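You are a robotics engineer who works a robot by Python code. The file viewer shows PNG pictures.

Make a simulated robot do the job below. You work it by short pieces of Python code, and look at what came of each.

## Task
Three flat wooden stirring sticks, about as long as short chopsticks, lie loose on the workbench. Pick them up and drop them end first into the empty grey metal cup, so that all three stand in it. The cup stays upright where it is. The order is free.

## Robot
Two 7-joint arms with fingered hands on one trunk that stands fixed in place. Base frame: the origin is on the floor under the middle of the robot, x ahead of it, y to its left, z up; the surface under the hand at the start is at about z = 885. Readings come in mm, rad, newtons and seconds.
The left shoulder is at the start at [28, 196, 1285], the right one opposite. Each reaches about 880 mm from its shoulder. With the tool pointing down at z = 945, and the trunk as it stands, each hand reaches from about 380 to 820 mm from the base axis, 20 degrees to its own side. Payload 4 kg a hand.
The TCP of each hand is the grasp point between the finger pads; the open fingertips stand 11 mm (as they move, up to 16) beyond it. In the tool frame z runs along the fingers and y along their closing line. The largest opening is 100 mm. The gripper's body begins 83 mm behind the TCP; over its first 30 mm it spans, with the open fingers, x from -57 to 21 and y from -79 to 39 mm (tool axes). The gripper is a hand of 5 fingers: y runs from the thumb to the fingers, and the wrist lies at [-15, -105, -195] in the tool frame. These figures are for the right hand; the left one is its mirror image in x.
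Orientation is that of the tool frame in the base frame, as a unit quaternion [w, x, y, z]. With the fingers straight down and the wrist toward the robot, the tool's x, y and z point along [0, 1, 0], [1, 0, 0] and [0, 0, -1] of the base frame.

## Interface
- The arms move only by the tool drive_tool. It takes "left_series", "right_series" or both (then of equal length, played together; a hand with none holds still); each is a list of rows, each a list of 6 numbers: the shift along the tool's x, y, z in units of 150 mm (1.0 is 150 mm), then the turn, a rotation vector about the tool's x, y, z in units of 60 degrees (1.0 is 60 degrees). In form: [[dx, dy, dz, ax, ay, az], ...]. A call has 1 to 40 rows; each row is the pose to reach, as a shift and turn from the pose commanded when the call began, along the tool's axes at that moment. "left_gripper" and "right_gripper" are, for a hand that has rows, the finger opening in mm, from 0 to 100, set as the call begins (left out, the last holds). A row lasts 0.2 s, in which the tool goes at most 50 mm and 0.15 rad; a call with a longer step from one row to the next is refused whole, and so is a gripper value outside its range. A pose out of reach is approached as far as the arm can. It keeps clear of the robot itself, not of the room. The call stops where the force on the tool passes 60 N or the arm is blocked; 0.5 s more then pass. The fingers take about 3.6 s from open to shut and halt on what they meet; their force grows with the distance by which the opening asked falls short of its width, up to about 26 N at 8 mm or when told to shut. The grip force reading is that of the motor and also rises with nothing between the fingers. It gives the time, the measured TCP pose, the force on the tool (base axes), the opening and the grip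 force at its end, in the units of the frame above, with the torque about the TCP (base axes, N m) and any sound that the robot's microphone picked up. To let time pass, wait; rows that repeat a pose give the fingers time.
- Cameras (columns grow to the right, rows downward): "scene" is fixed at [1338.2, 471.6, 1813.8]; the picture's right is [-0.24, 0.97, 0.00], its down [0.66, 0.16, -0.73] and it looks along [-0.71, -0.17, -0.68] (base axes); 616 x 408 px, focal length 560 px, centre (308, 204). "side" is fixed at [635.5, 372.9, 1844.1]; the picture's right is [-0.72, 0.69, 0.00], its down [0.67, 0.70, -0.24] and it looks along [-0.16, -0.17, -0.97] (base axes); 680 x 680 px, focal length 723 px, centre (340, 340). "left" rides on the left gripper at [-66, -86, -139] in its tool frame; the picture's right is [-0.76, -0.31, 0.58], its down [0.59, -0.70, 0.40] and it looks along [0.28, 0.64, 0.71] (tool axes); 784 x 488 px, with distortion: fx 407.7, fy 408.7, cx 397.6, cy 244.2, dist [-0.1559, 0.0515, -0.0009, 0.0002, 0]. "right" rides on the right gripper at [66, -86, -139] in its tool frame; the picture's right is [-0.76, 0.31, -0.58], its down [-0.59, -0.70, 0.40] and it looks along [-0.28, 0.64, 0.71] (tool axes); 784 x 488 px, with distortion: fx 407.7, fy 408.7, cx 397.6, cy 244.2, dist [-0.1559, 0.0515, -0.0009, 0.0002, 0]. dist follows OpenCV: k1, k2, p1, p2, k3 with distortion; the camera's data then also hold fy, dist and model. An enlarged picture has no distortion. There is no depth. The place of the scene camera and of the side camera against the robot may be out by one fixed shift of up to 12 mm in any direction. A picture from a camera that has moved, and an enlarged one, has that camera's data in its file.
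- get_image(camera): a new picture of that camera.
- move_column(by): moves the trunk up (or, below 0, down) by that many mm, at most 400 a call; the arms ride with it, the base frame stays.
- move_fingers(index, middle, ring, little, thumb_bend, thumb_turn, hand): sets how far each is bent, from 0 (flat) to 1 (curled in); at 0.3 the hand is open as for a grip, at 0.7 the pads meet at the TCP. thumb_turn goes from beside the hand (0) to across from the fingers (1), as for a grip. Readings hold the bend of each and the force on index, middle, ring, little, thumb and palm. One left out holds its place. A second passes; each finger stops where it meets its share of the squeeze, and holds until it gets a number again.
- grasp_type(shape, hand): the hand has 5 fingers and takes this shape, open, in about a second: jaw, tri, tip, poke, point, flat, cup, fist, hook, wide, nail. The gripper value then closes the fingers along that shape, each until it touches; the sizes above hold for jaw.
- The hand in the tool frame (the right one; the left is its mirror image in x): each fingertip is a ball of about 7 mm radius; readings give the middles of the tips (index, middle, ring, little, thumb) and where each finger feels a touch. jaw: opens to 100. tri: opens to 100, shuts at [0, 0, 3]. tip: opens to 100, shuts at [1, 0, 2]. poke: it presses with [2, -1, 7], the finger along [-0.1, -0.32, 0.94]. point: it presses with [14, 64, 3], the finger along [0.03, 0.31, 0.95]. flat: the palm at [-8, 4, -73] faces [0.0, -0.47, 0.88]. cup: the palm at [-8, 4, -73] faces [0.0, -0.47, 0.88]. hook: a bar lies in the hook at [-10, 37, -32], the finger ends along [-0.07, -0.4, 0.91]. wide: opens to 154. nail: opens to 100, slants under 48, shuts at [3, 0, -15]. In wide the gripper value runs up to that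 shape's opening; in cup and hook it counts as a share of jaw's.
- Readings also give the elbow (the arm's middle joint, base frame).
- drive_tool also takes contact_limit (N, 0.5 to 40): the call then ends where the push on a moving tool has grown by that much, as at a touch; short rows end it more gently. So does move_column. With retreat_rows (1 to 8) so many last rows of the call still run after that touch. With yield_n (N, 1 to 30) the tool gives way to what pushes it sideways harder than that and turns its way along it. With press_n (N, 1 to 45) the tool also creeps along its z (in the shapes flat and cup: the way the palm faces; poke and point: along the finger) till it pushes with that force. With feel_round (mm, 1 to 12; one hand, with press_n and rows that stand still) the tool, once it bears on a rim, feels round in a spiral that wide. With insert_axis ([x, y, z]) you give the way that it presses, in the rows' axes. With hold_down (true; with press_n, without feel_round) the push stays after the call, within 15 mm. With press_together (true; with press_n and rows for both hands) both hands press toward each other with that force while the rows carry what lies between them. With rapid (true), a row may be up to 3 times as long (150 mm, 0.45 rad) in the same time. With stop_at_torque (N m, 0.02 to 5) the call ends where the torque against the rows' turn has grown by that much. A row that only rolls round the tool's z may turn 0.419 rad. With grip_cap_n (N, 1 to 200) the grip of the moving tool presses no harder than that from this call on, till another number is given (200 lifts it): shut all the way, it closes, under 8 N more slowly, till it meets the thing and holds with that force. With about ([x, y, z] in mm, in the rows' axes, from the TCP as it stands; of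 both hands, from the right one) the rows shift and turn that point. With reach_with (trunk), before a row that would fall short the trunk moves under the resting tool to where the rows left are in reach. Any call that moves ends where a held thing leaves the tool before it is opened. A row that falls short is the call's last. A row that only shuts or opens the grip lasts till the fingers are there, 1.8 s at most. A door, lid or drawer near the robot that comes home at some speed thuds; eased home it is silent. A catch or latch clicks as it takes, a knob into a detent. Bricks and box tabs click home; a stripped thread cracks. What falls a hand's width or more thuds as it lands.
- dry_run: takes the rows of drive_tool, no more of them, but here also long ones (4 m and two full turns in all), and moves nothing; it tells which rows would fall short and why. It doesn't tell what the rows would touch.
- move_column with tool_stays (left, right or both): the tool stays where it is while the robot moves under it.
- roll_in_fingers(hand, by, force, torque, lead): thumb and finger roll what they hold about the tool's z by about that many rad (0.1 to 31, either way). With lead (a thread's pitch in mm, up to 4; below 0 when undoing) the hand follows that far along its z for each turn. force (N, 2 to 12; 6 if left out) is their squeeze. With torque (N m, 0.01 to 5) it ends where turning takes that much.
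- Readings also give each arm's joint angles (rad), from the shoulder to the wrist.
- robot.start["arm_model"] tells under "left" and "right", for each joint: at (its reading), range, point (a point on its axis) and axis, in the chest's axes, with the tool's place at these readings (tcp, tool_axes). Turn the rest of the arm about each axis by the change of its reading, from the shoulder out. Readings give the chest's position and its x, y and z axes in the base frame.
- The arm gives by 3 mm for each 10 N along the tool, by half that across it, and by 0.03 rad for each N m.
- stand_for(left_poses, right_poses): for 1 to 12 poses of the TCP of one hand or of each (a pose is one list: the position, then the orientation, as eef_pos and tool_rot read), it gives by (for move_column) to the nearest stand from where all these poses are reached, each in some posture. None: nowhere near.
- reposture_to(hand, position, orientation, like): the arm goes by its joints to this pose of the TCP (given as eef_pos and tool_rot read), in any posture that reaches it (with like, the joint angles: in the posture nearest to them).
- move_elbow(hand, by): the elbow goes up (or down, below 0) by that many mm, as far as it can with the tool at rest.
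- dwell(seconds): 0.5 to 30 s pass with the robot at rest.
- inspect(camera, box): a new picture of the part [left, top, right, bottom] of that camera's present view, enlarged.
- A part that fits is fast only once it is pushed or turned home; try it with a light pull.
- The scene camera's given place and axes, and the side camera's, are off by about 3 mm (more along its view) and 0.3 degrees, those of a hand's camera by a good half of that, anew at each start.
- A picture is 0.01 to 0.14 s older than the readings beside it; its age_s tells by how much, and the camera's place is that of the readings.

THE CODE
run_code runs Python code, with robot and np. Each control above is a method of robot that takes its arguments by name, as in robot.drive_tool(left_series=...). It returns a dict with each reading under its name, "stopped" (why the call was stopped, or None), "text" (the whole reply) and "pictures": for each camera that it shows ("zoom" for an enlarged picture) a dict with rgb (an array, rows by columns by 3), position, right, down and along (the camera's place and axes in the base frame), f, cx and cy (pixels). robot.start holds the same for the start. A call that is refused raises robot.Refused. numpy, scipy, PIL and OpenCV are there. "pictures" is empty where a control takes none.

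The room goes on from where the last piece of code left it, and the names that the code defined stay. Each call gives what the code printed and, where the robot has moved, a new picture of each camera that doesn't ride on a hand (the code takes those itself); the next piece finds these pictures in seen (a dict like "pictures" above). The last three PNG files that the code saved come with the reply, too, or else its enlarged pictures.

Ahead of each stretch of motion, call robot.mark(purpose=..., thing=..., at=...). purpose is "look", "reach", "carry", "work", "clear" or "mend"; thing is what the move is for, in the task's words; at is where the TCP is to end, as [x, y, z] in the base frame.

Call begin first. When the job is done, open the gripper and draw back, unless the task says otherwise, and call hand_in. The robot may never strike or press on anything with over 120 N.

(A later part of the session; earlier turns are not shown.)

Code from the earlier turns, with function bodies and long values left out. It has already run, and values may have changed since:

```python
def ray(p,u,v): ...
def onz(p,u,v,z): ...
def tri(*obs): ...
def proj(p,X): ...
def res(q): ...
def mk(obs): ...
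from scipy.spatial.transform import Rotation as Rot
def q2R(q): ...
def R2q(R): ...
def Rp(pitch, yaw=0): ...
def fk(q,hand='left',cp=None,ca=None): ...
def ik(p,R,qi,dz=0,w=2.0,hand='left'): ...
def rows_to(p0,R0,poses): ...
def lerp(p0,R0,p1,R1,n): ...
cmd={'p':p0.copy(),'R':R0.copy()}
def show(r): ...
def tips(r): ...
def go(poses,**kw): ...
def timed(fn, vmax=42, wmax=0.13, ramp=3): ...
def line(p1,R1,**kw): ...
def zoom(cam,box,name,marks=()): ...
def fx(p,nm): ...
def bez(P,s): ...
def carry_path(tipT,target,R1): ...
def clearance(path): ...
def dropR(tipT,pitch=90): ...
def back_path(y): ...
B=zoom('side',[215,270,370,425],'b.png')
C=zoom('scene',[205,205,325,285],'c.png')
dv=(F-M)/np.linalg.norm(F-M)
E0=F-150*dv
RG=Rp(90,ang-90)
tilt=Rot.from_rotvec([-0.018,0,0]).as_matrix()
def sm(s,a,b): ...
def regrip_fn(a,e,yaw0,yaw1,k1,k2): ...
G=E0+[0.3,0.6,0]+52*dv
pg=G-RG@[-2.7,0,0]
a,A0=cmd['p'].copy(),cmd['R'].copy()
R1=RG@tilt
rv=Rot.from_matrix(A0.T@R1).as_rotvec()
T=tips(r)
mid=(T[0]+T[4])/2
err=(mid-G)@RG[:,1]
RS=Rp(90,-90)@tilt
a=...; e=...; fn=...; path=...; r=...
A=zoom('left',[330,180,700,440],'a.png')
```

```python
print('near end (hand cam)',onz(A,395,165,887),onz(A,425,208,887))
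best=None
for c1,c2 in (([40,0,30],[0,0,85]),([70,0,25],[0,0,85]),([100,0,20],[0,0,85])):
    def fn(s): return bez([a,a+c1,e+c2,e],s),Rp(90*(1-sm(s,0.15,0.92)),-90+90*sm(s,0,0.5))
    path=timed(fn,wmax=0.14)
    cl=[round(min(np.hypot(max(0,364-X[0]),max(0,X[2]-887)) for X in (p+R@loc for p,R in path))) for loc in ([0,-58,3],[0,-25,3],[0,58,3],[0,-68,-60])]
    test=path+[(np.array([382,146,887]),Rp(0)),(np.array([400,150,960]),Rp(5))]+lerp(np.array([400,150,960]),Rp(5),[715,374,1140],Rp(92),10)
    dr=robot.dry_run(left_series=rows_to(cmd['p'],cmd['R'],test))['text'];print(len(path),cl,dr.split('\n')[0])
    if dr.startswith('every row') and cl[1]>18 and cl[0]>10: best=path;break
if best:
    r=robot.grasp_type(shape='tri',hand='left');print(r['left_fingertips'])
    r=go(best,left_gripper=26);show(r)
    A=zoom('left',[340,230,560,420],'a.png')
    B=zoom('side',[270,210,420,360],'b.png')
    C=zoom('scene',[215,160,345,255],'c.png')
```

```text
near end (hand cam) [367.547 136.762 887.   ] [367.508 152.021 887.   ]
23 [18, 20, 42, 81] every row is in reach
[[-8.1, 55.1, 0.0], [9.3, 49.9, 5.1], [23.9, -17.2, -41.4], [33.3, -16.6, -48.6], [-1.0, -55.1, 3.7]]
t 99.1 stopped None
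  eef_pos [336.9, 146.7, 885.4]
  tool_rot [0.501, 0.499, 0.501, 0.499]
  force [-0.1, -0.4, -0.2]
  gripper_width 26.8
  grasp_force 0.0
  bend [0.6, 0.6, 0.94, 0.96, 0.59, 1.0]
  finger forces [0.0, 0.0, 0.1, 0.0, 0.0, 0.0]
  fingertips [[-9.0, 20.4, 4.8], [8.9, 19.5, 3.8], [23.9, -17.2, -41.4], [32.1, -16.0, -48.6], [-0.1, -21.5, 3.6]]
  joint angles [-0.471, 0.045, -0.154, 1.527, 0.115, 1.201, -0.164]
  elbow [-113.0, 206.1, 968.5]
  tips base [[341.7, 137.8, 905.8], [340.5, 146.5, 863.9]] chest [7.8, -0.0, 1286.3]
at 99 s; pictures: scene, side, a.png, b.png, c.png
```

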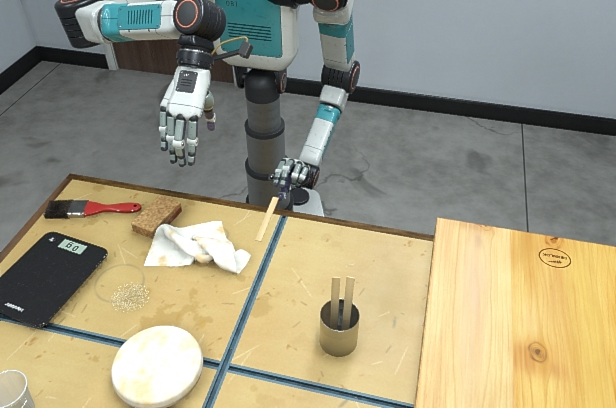

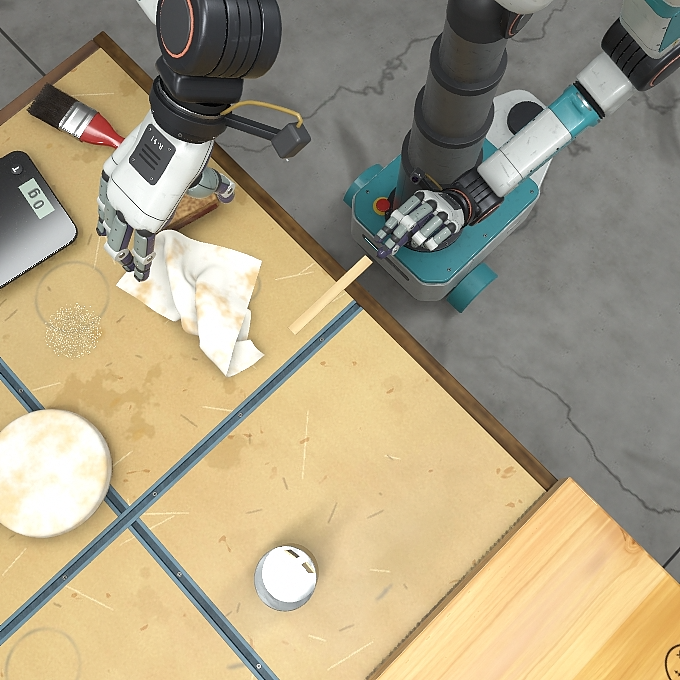

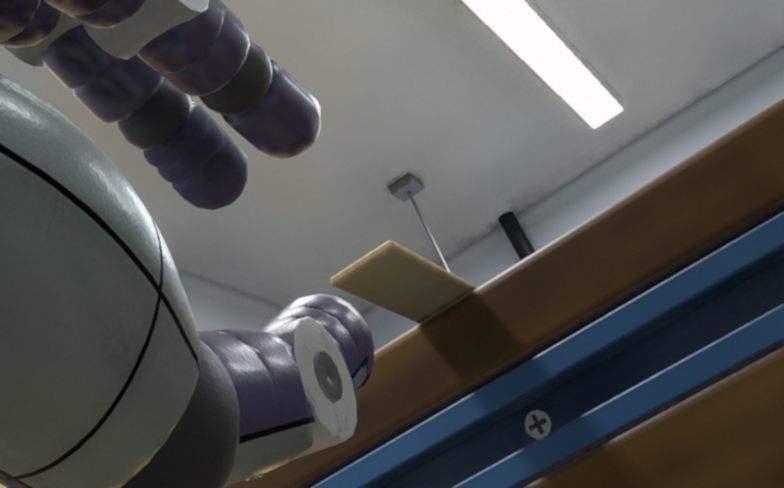

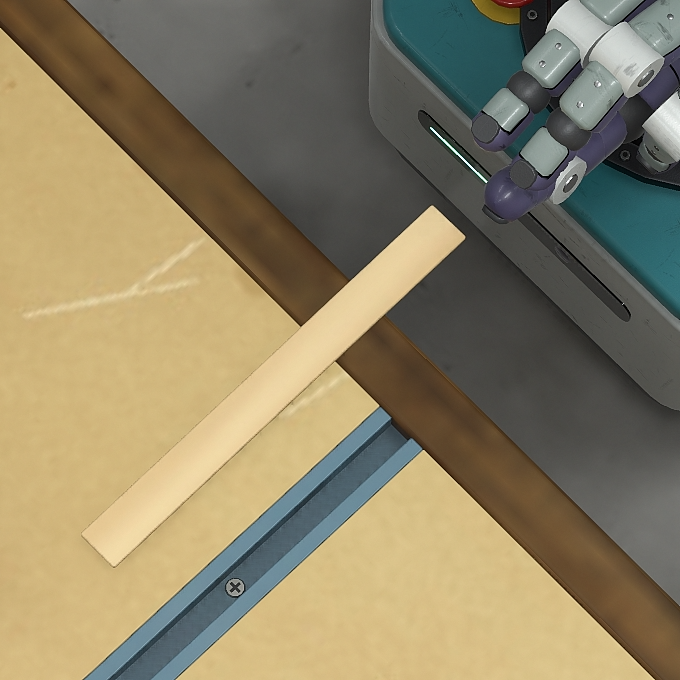

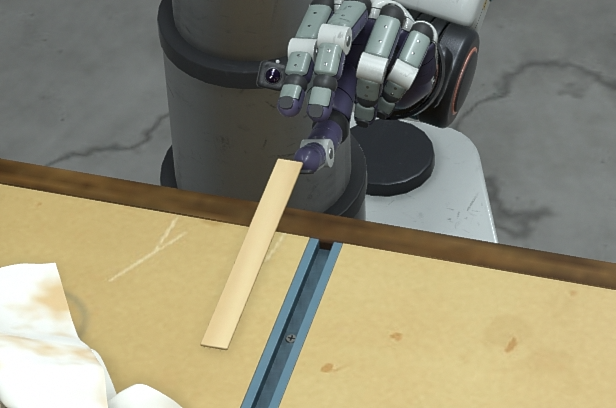

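```python
b=fx(B,'side')
N=(onz(b,432,205,887)+onz(b,465,237,887))/2;F=(onz(b,114,567,887)+onz(b,81,535,887))/2;print(N,F)
T=tips(r);seenT=np.array([onz(b,493,131,T[0][2]),onz(b,505,198,T[4][2])]);d=(seenT-T[[0,4]]).mean(0);print(seenT,d)
c=fx(C,'scene');print((onz(c,277,159,887)+onz(c,302,162,887))/2,onz(c,291,103,T[0][2]),onz(c,320,109,T[1][2]),T[:2])
cmd['p']=np.array(r['left_eef_pos'])
tgt=np.array([381,N[1]+(F[1]-N[1])*0.14-d[1],885.8]);print(tgt)
robot.mark(purpose='mend',thing='third wooden stirring stick',at=[float(x) for x in tgt])
r=go(line(tgt,Rp(0),vmax=12,ramp=2));show(r)
err=tgt-r['left_eef_pos'];print(err)
if not r['stopped'] and np.linalg.norm(err)<4.5:
    cmd['p']=np.array(r['left_eef_pos'])
    r=go([(tgt,Rp(0))]*10,left_gripper=0,grip_cap_n=7.5);show(r);print(r.get('left_touch'))
A=zoom('left',[340,230,560,420],'a.png')
B=zoom('side',[270,210,420,360],'b.png')
C=zoom('scene',[215,160,345,255],'c.png')
```

```text
[364.853 142.886 887.   ] [514.719 144.961 887.   ]
[[340.112 135.939 905.836]
 [339.983 144.342 863.901]] [-1.053 -2.007  0.   ]
[364.365 142.542 887.   ] [336.491 136.183 905.836] [336.555 153.518 904.864] [[341.7   137.782 905.836]
 [340.7   155.678 904.864]]
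[381.    145.184 885.8  ]
t 100.6 stopped None
  eef_pos [381.0, 145.3, 885.1]
  tool_rot [0.501, 0.499, 0.502, 0.499]
  force [-0.8, -0.1, -0.5]
  gripper_width 26.8
  grasp_force 0.0
  bend [0.6, 0.6, 0.94, 0.96, 0.59, 1.0]
  finger forces [0.0, 0.0, 0.0, 0.1, 0.0, 0.1]
  fingertips [[-9.0, 20.4, 4.8], [8.9, 19.5, 3.8], [23.9, -17.2, -41.4], [32.1, -16.0, -48.6], [-0.1, -21.5, 3.6]]
  joint angles [-0.339, 0.152, -0.293, 1.47, 0.305, 1.176, -0.295]
  elbow [-68.0, 240.0, 957.7]
  tips base [[385.8, 136.4, 905.5], [384.6, 145.1, 863.6]] chest [7.7, 0.1, 1286.5]
[ 0.    -0.116  0.7  ]
t 104.4 stopped None
  eef_pos [380.7, 144.4, 885.6]
  tool_rot [0.5, 0.498, 0.502, 0.5]
  force [-1.0, 0.3, 0.2]
  gripper_width 2.8
  grasp_force 3.9
  bend [0.68, 0.71, 0.99, 1.0, 0.71, 1.0]
  finger forces [0.0, 3.3, 0.0, 0.1, 2.9, 0.0]
  fingertips [[-8.1, 11.8, 2.0], [8.8, 3.3, 4.1], [23.0, -19.0, -49.8], [32.1, -16.8, -58.6], [-2.3, -5.5, 2.2]]
  joint angles [-0.337, 0.166, -0.311, 1.475, 0.328, 1.178, -0.312]
  elbow [-65.7, 242.8, 957.5]
  tips base [[382.7, 136.4, 897.4], [382.9, 142.1, 880.1]] chest [7.6, 0.1, 1286.3]
[None, [4.9, -0.3, 3.5], None, None, [3.6, -2.4, 1.9]]
at 104 s; pictures: scene, side, a.png, b.png, c.png
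```

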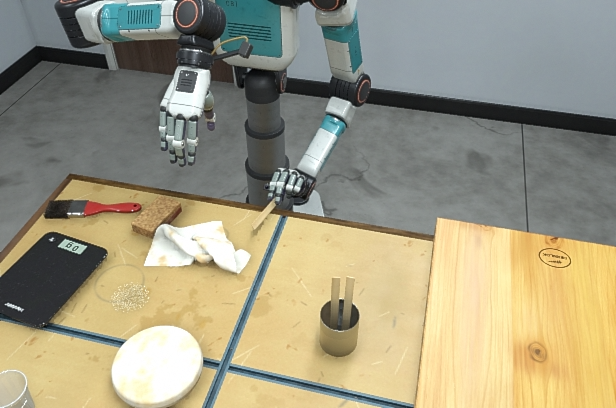

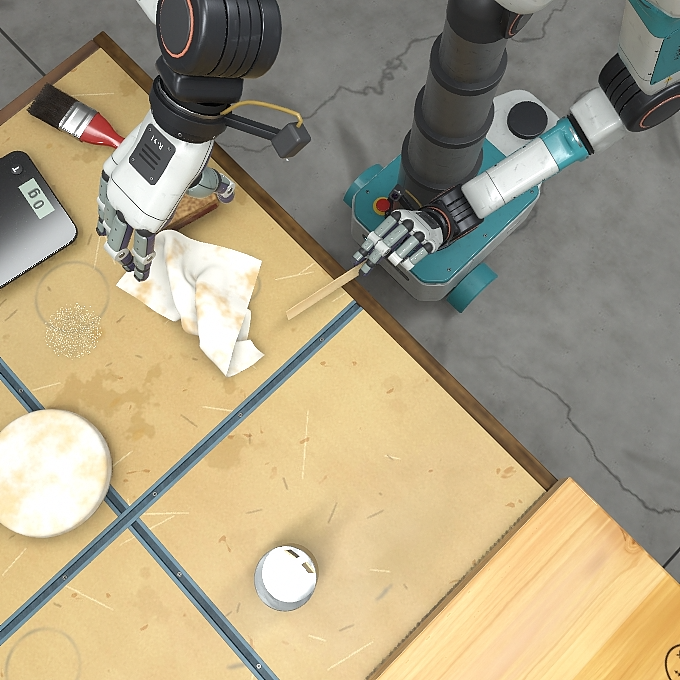

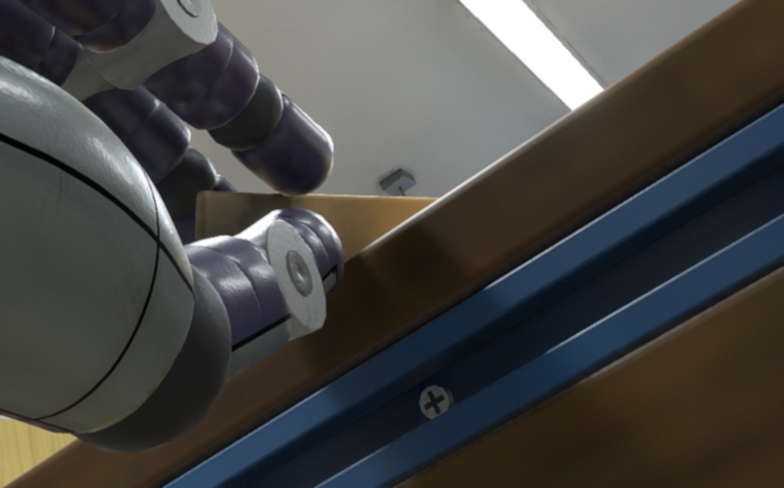

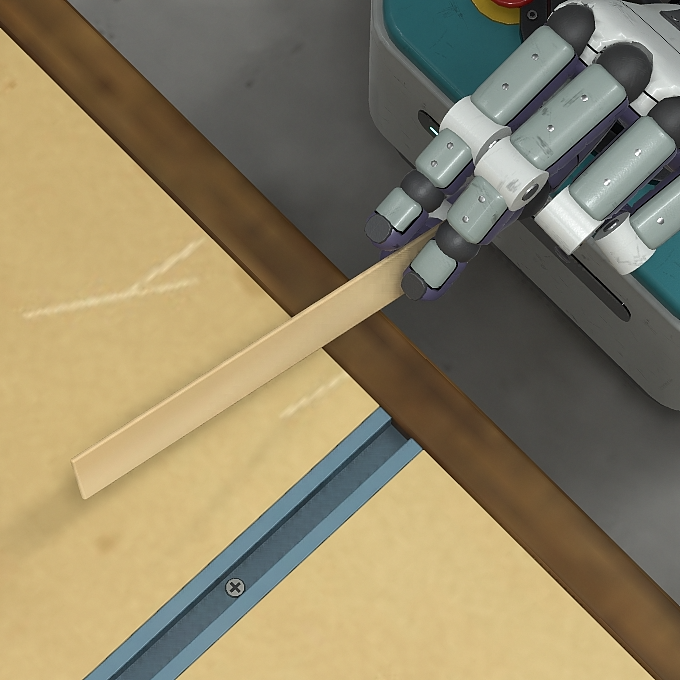

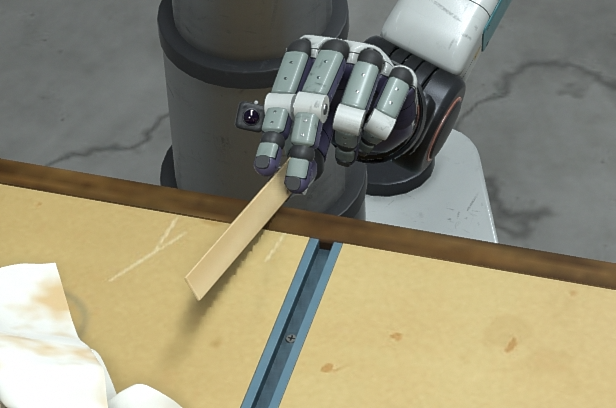

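```python
cmd['p']=np.array(r['left_eef_pos']);a=cmd['p'].copy()
def fn(s): return bez([a,a+[0,0,22],a+[22,0,32]],s),Rp(12*sm(s,0.2,1))
r=go(timed(fn,vmax=8,wmax=0.06,ramp=2));show(r);print(r.get('left_touch'))
A=zoom('left',[340,200,640,420],'a.png')
B=zoom('side',[250,220,400,370],'b.png')
C=zoom('scene',[215,160,345,255],'c.png')
```

```text
t 106.3 stopped None
  eef_pos [403.1, 144.6, 919.6]
  tool_rot [0.445, 0.548, 0.549, 0.447]
  force [0.2, 0.3, -0.7]
  gripper_width 2.7
  grasp_force 3.3
  bend [0.68, 0.71, 0.99, 1.0, 0.71, 1.0]
  finger forces [0.0, 2.9, 0.0, 0.0, 2.9, 0.0]
  fingertips [[-8.1, 11.8, 2.0], [8.8, 3.3, 4.1], [23.0, -19.0, -49.8], [32.1, -16.8, -58.6], [-1.4, -5.1, 2.9]]
  joint angles [-0.417, 0.206, -0.297, 1.787, 0.499, 0.78, -0.48]
  elbow [-89.4, 256.4, 967.8]
  tips base [[407.5, 136.5, 930.7], [404.9, 143.2, 914.0]] chest [7.8, 0.2, 1286.4]
[None, [5.4, -0.2, 3.5], None, None, [3.3, -1.8, 3.2]]
at 106 s; pictures: scene, side, a.png, b.png, c.png
```

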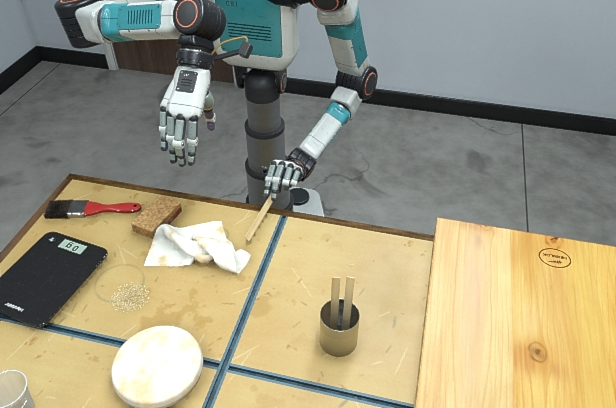

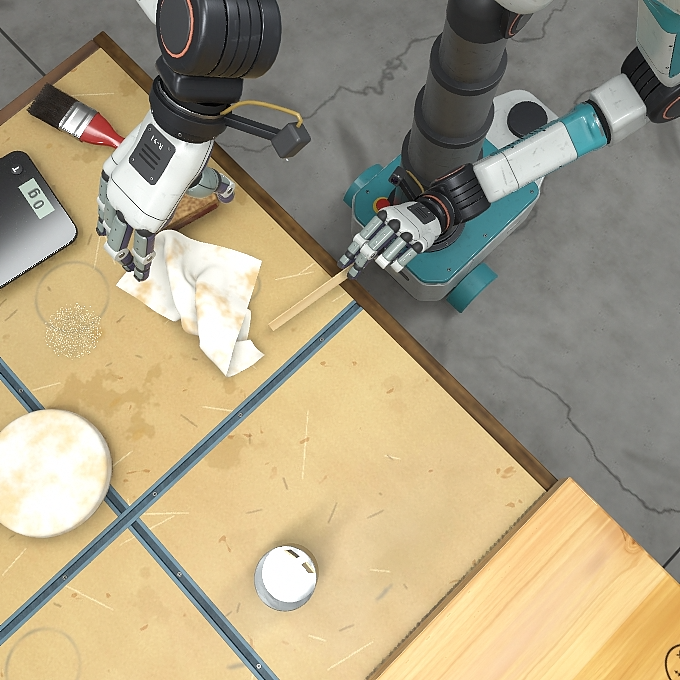

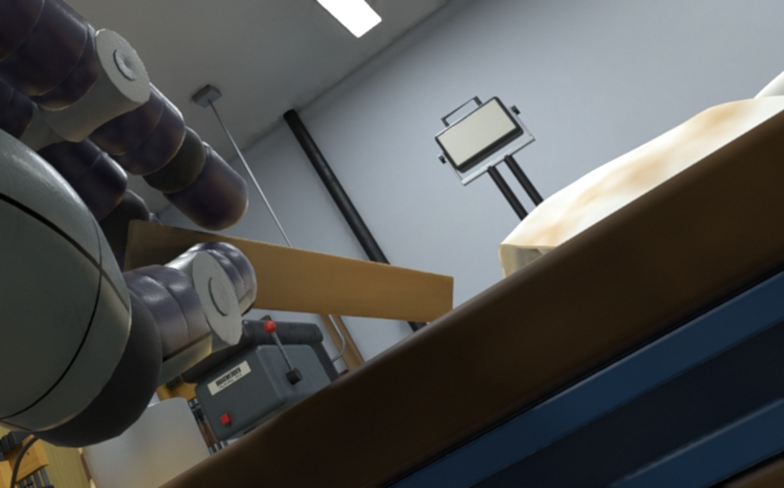

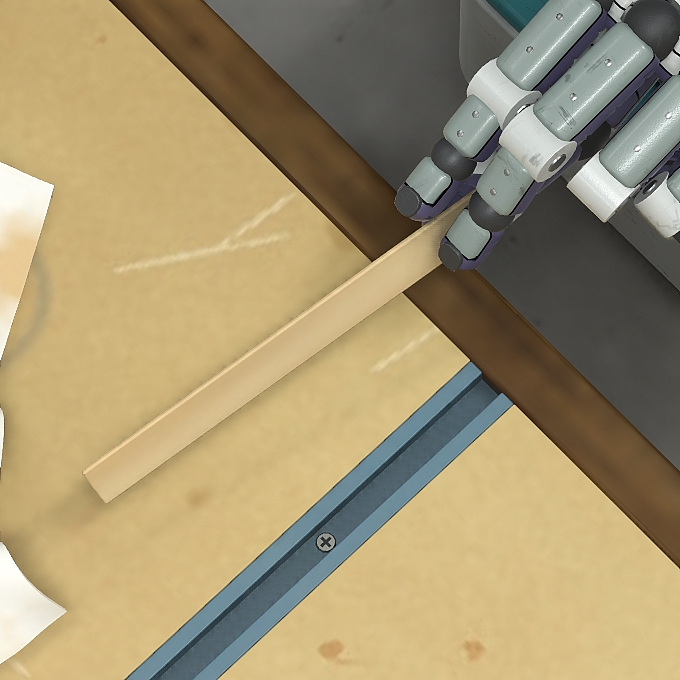

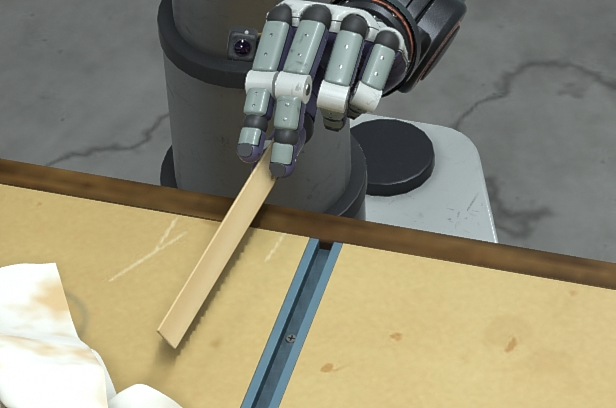

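```python
e1=tri((fx(B,'side'),83,473),(fx(C,'scene'),156,332));e2=tri((fx(B,'side'),106,503),(fx(C,'scene'),175,349));print(e1,e2)
Rm=q2R(r['left_tool_rot']);tipT=Rm.T@((e1[0]+e2[0])/2-r['left_eef_pos']);print('tip in tool',tipT)
cmd['p']=np.array(r['left_eef_pos']);a=cmd['p'].copy();e=np.array([738,372,1178.])
def fn(s): return bez([a,a+[60,20,130],e+[-60,-100,0],e],s),Rp(12+76*sm(s,0,0.85))
path=timed(fn,vmax=30,wmax=0.11,ramp=4)
for p,R in path: print(p.round(),(p+R@tipT).round())
dr=robot.dry_run(left_series=rows_to(cmd['p'],cmd['R'],path))['text'];print(dr)
if dr.startswith('every row'):
    robot.mark(purpose='carry',thing='third wooden stirring stick',at=[738,372,1045])
    r=go(path);show(r);print(r.get('left_touch'),r['text'].split('\n')[-1])
    A=zoom('left',[330,200,730,480],'a.png')
    B=zoom('right',[0,0,200,150],'b.png')
    C=zoom('scene',[250,200,440,370],'c.png')
```

```text
(array([533.484, 121.141, 911.272]), [0.8, 0.8]) (array([533.602, 130.349, 901.023]), [0.4, 0.4])
tip in tool [-19.248  13.449 130.386]
[405. 145. 924.] [536. 126. 910.]
[411. 147. 935.] [541. 128. 920.]
[421. 151. 952.] [551. 132. 933.]
[437. 158. 974.] [565. 139. 947.]
[455. 166. 996.] [580. 147. 958.]
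[ 474.  175. 1017.] [595. 156. 966.]
[ 493.  185. 1035.] [608. 166. 972.]
[ 512.  195. 1052.] [620. 176. 977.]
[ 531.  205. 1068.] [630. 186. 981.]
[ 550.  216. 1083.] [639. 197. 986.]
[ 569.  228. 1097.] [647. 208. 991.]
[ 590.  240. 1110.] [655. 221. 997.]
[ 611.  254. 1124.] [ 664.  235. 1004.]
[ 633.  269. 1137.] [ 674.  250. 1013.]
[ 655.  286. 1149.] [ 685.  267. 1021.]
[ 676.  303. 1159.] [ 698.  284. 1030.]
[ 697.  322. 1168.] [ 715.  303. 1038.]
[ 716.  342. 1174.] [ 734.  323. 1044.]
[ 728.  357. 1177.] [ 746.  338. 1047.]
[ 735.  368. 1178.] [ 753.  348. 1048.]
[ 738.  372. 1178.] [ 756.  353. 1048.]
every row is in reach
left fingertips at the last pose, as now bent (base frame): [[748.0, 364.0, 1176.0], [740.0, 381.0, 1174.0], [716.0, 395.0, 1227.0], [717.0, 404.0, 1235.0], [732.0, 371.0, 1176.0]]
t 111.5 stopped None
  eef_pos [736.3, 372.4, 1177.7]
  tool_rot [0.014, 0.707, 0.707, 0.012]
  force [-0.2, -0.5, -0.6]
  gripper_width 3.0
  grasp_force 5.1
  bend [0.68, 0.71, 1.0, 1.0, 0.71, 1.0]
  finger forces [0.4, 6.6, 0.0, 0.1, 6.4, 0.1]
  fingertips [[-8.1, 11.8, 2.0], [8.3, 2.9, 3.0], [22.4, -18.3, -55.8], [32.0, -17.1, -62.2], [-1.4, -5.1, 2.9]]
  joint angles [1.33, 0.377, -0.108, 0.806, 0.374, -1.442, -0.185]
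  elbow [344.7, 319.4, 1230.7]
  tips base [[748.2, 364.3, 1176.2], [731.3, 371.0, 1174.6]] chest [7.8, 0.2, 1286.9]
[[-3.3, 6.9, 4.1], [4.0, 0.4, 3.0], None, None, [3.2, -1.0, 2.4]] chest axes: [[0.9997, 0.0, -0.0258], [0.0, 1.0, -0.0001], [0.0258, 0.0001, 0.9997]]
at 112 s; pictures: scene, side, a.png, b.png, c.png
```

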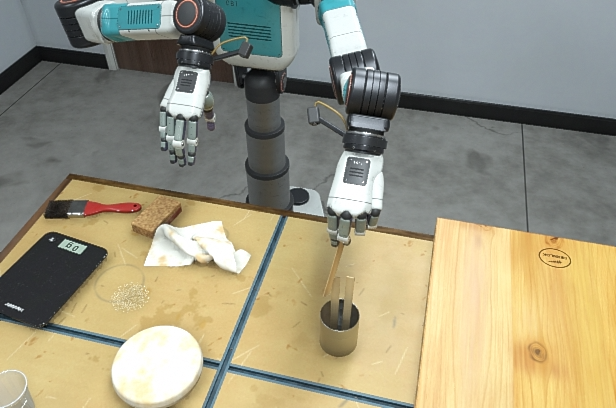

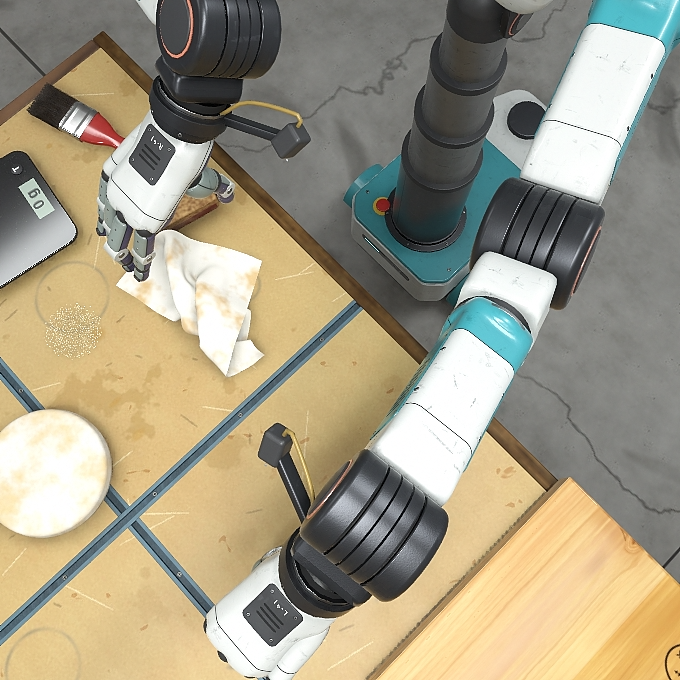

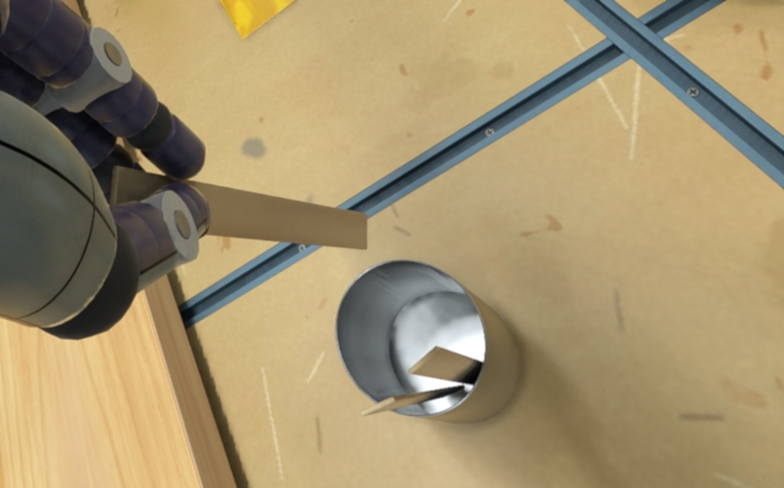

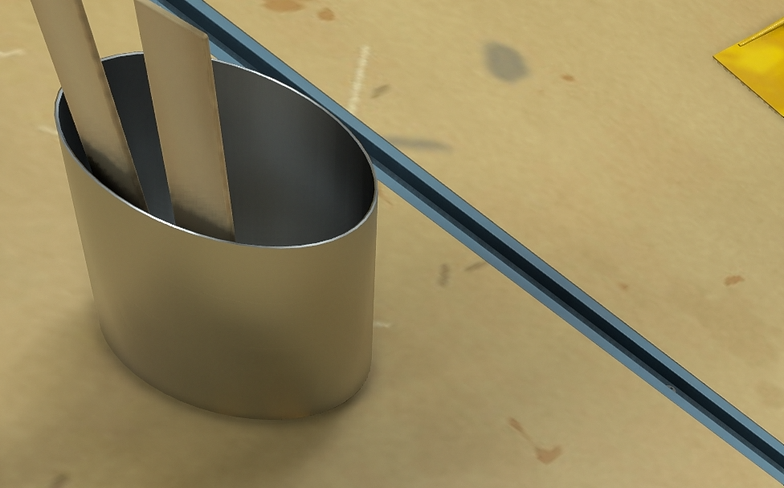

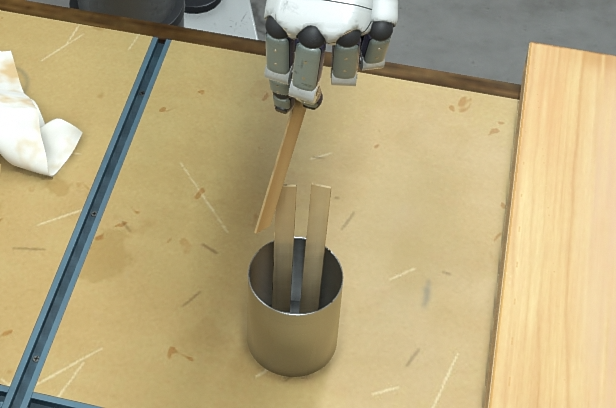

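```python
e1=tri((A,367,212),(fx(C,'scene'),256,234));e2=tri((A,367,249),(fx(C,'scene'),265,226));print(e1,e2)
Rm=q2R(r['left_tool_rot']);tipT=Rm.T@((e1[0]+e2[0])/2-r['left_eef_pos']);print('tip in tool',tipT)
v=Rp(92)@(tipT-[4,-1,3]);R1=Rot.from_euler('x',-np.arctan2(v[1],-v[2])*0.85).as_matrix()@Rp(92)
p1=np.array([745,372,912])-R1@tipT;print(p1)
cmd['p']=np.array(r['left_eef_pos']);a,A0=cmd['p'].copy(),cmd['R'].copy();rv=Rot.from_matrix(A0.T@R1).as_rotvec()
def fn(s):
    u=min(1,s*2.3);return a+(p1-a)*[u,u,s],A0@Rot.from_rotvec(rv*u).as_matrix()
path=timed(fn,vmax=22,wmax=0.08)
for p,R in path: print(p.round(),(p+R@tipT).round())
dr=robot.dry_run(left_series=rows_to(cmd['p'],cmd['R'],path))['text'];print(dr)
if dr.startswith('every row') and max(e1[1]+e2[1])<3.5 and 122<np.linalg.norm(tipT)<142 and p1[0]>720:
    r=go(path);show(r)
    C=zoom('scene',[260,230,430,370],'c0.png')
    if not r['stopped'] and np.linalg.norm(r['left_force'])<3:
        robot.mark(purpose='clear',thing='third wooden stirring stick',at=[float(x) for x in cmd['p']])
        r=go([(cmd['p'],cmd['R'])],left_gripper=24);show(r)
    A=zoom('left',[330,150,784,488],'a.png')
    C=zoom('scene',[260,230,430,370],'c.png')
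```

```text
(array([ 760.796,  348.468, 1051.177]), [1.0, 1.0]) (array([ 749.222,  354.833, 1048.127]), [3.2, 3.2])
tip in tool [-20.386  13.988 128.707]
[ 735.513  371.253 1042.714]
[ 736.  372. 1173.] [ 754.  354. 1044.]
[ 736.  372. 1161.] [ 752.  358. 1032.]
[ 736.  372. 1142.] [ 749.  364. 1012.]
[ 736.  371. 1121.] [745. 371. 990.]
[ 736.  371. 1100.] [745. 372. 969.]
[ 736.  371. 1079.] [745. 372. 948.]
[ 736.  371. 1060.] [745. 372. 929.]
[ 736.  371. 1048.] [745. 372. 917.]
[ 736.  371. 1043.] [745. 372. 912.]
every row is in reach
left fingertips at the last pose, as now bent (base frame): [[747.0, 363.0, 1038.0], [739.0, 379.0, 1041.0], [719.0, 384.0, 1102.0], [721.0, 392.0, 1110.0], [731.0, 370.0, 1041.0]]
t 113.9 stopped None
  eef_pos [736.2, 369.8, 1041.6]
  tool_rot [-0.069, 0.703, 0.706, 0.047]
  force [0.6, -0.3, -0.2]
  gripper_width 3.4
  grasp_force 3.8
  bend [0.68, 0.72, 0.99, 1.0, 0.71, 1.0]
  finger forces [0.0, 4.0, 0.0, 0.0, 4.0, 0.0]
  fingertips [[-8.7, 11.5, 3.7], [9.0, 3.6, 2.5], [23.4, -19.8, -50.0], [32.1, -16.8, -58.8], [-1.4, -5.1, 2.9]]
  joint angles [1.124, 0.349, -0.188, 0.817, 0.271, -1.271, -0.162]
  elbow [330.6, 307.7, 1166.3]
  tips base [[747.6, 361.9, 1036.2], [731.0, 368.9, 1038.7]] chest [7.8, 0.1, 1286.9]
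t 115.6 stopped None
  eef_pos [736.2, 369.9, 1041.9]
  tool_rot [-0.069, 0.703, 0.706, 0.047]
  force [0.1, -0.4, -0.4]
  gripper_width 24.1
  grasp_force 0.0
  bend [0.58, 0.6, 0.94, 0.96, 0.61, 1.0]
  finger forces [0.0, 0.0, 0.1, 0.0, 0.0, 0.0]
  fingertips [[-8.2, 21.7, 4.3], [9.3, 19.4, 4.3], [23.0, -17.0, -41.2], [33.2, -16.2, -48.4], [-0.3, -20.4, 2.5]]
  joint angles [1.124, 0.349, -0.19, 0.817, 0.272, -1.271, -0.162]
  elbow [328.4, 309.6, 1165.3]
  tips base [[757.8, 362.7, 1035.7], [715.7, 369.9, 1040.0]] chest [7.8, 0.1, 1286.9]
at 116 s; pictures: scene, side, c0.png, a.png, c.png
```

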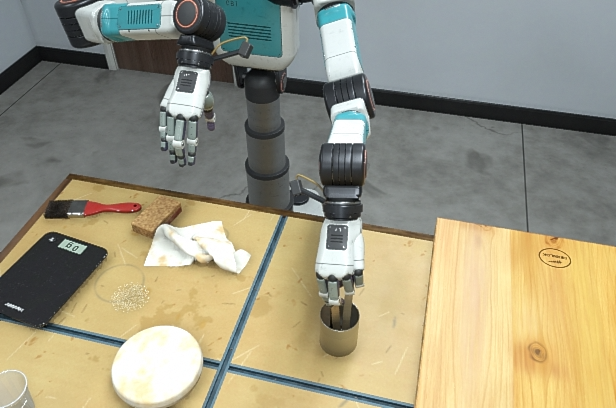

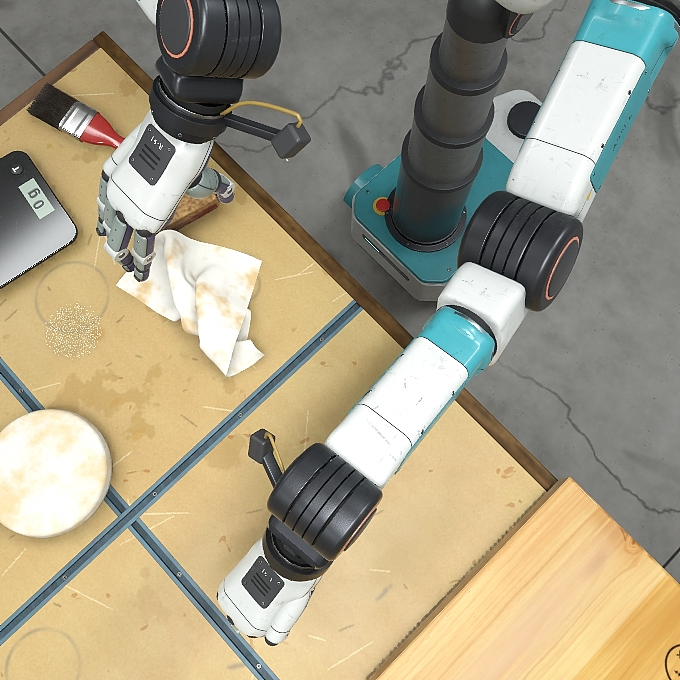

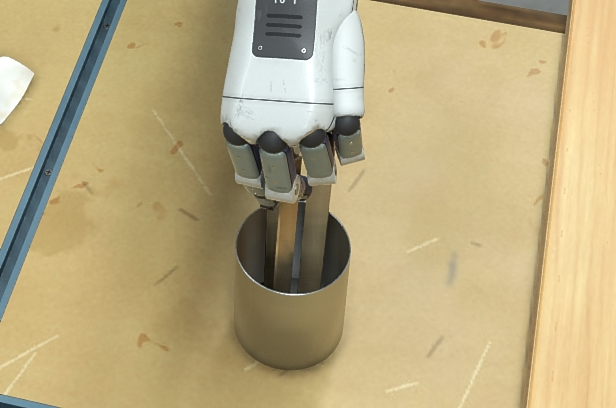

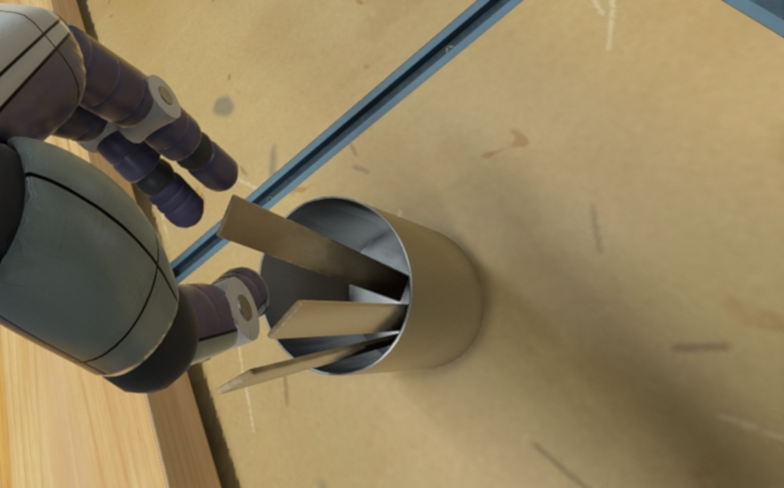

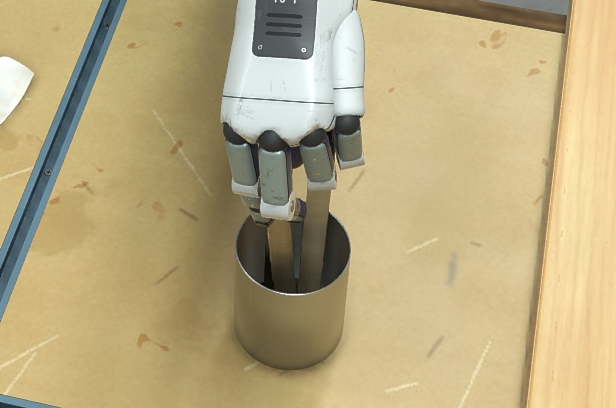

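```python
cmd['p']=np.array(r['left_eef_pos']);a,A0=cmd['p'].copy(),cmd['R'].copy();e=np.array([590,440,1170.]);rv=Rot.from_matrix(A0.T@Rp(90)).as_rotvec()
robot.mark(purpose='clear',thing='wooden stirring sticks in the grey metal cup',at=[float(x) for x in e])
r=go(line(a+[0,0,35],A0,vmax=18,ramp=2))
a=cmd['p'].copy()
def fn(s): return bez([a,a+[0,0,70],e],s),A0@Rot.from_rotvec(rv*s).as_matrix()
r=go(timed(fn,vmax=26),left_gripper=100);show(r);print(r['text'].split('\n')[-1])
D=zoom('side',[235,525,345,635],'a.png')
B=zoom('right',[0,0,200,150],'b.png')
C=zoom('scene',[270,255,410,370],'c.png')
```

```text
t 119.3 stopped None
  eef_pos [588.2, 442.0, 1171.3]
  tool_rot [-0.001, 0.707, 0.707, 0.001]
  force [-0.9, 0.9, -0.5]
  gripper_width 99.7
  grasp_force 0.1
  bend [0.3, 0.3, 0.94, 0.96, 0.27, 0.97]
  finger forces [0.1, 0.0, 0.0, 0.0, 0.0, 0.1]
  fingertips [[-9.6, 55.2, -0.2], [8.8, 57.3, 3.8], [23.0, -17.0, -41.2], [33.2, -16.2, -48.4], [-0.7, -57.4, 3.2]]
  joint angles [0.941, 0.599, 0.115, 1.475, 0.55, -1.822, -0.155]
  elbow [270.4, 393.9, 1138.2]
  tips base [[643.4, 432.4, 1171.5], [530.8, 441.3, 1168.1]] chest [7.7, 0.2, 1286.9]
chest axes: [[0.9997, -0.0001, -0.0256], [0.0001, 1.0, -0.0001], [0.0256, 0.0001, 0.9997]]
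at 119 s; pictures: scene, side, a.png, b.png, c.png
```

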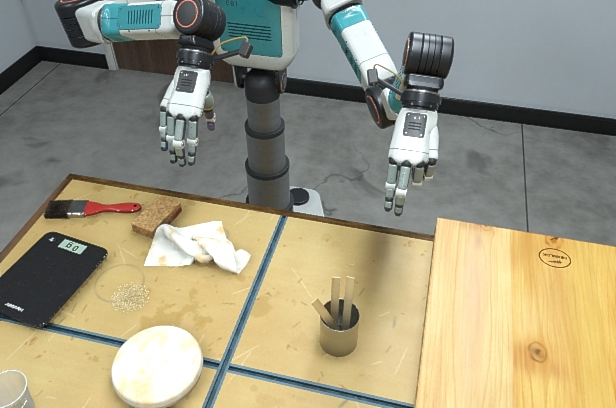

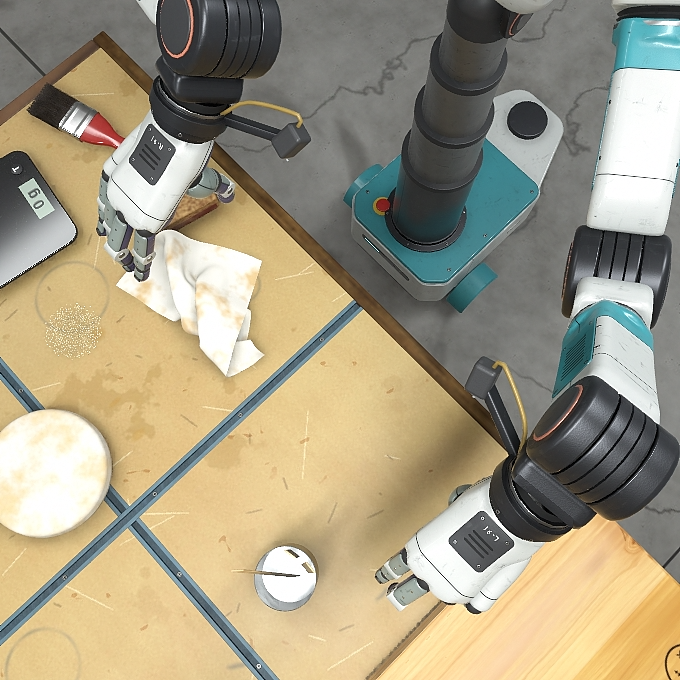

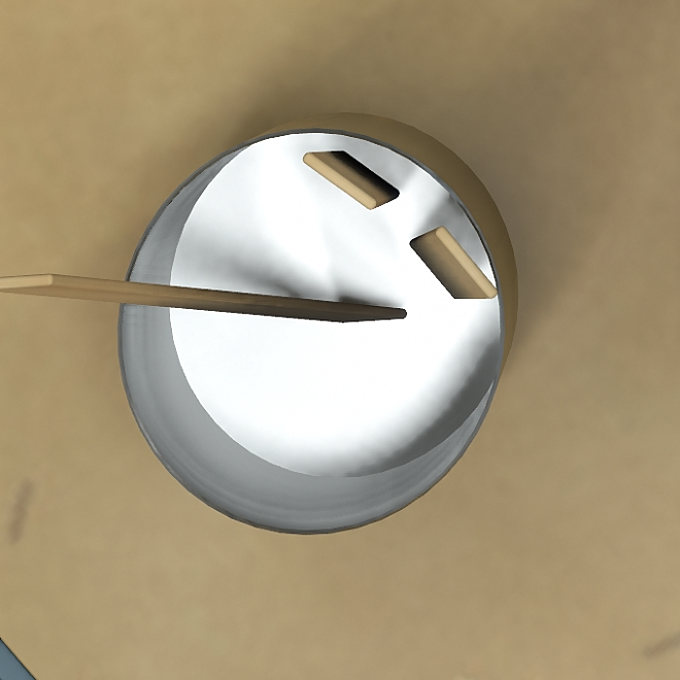

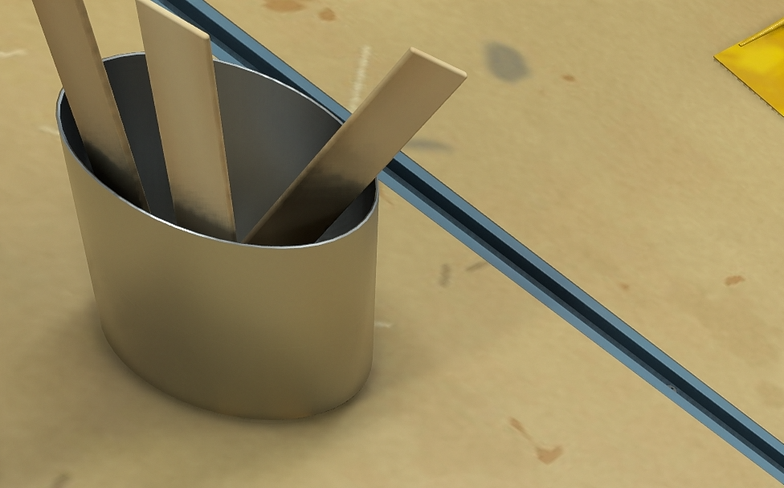

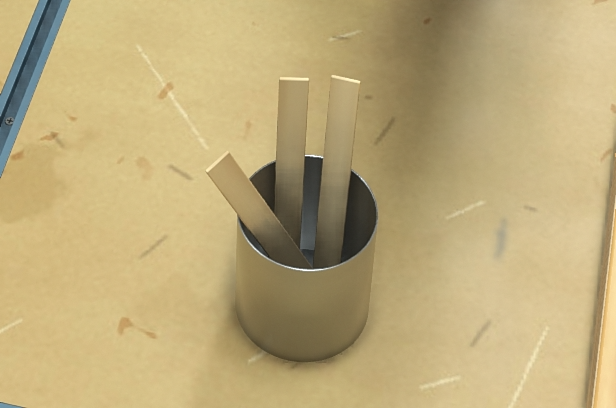

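Request:
hand_in()

```text
Handed in.
```

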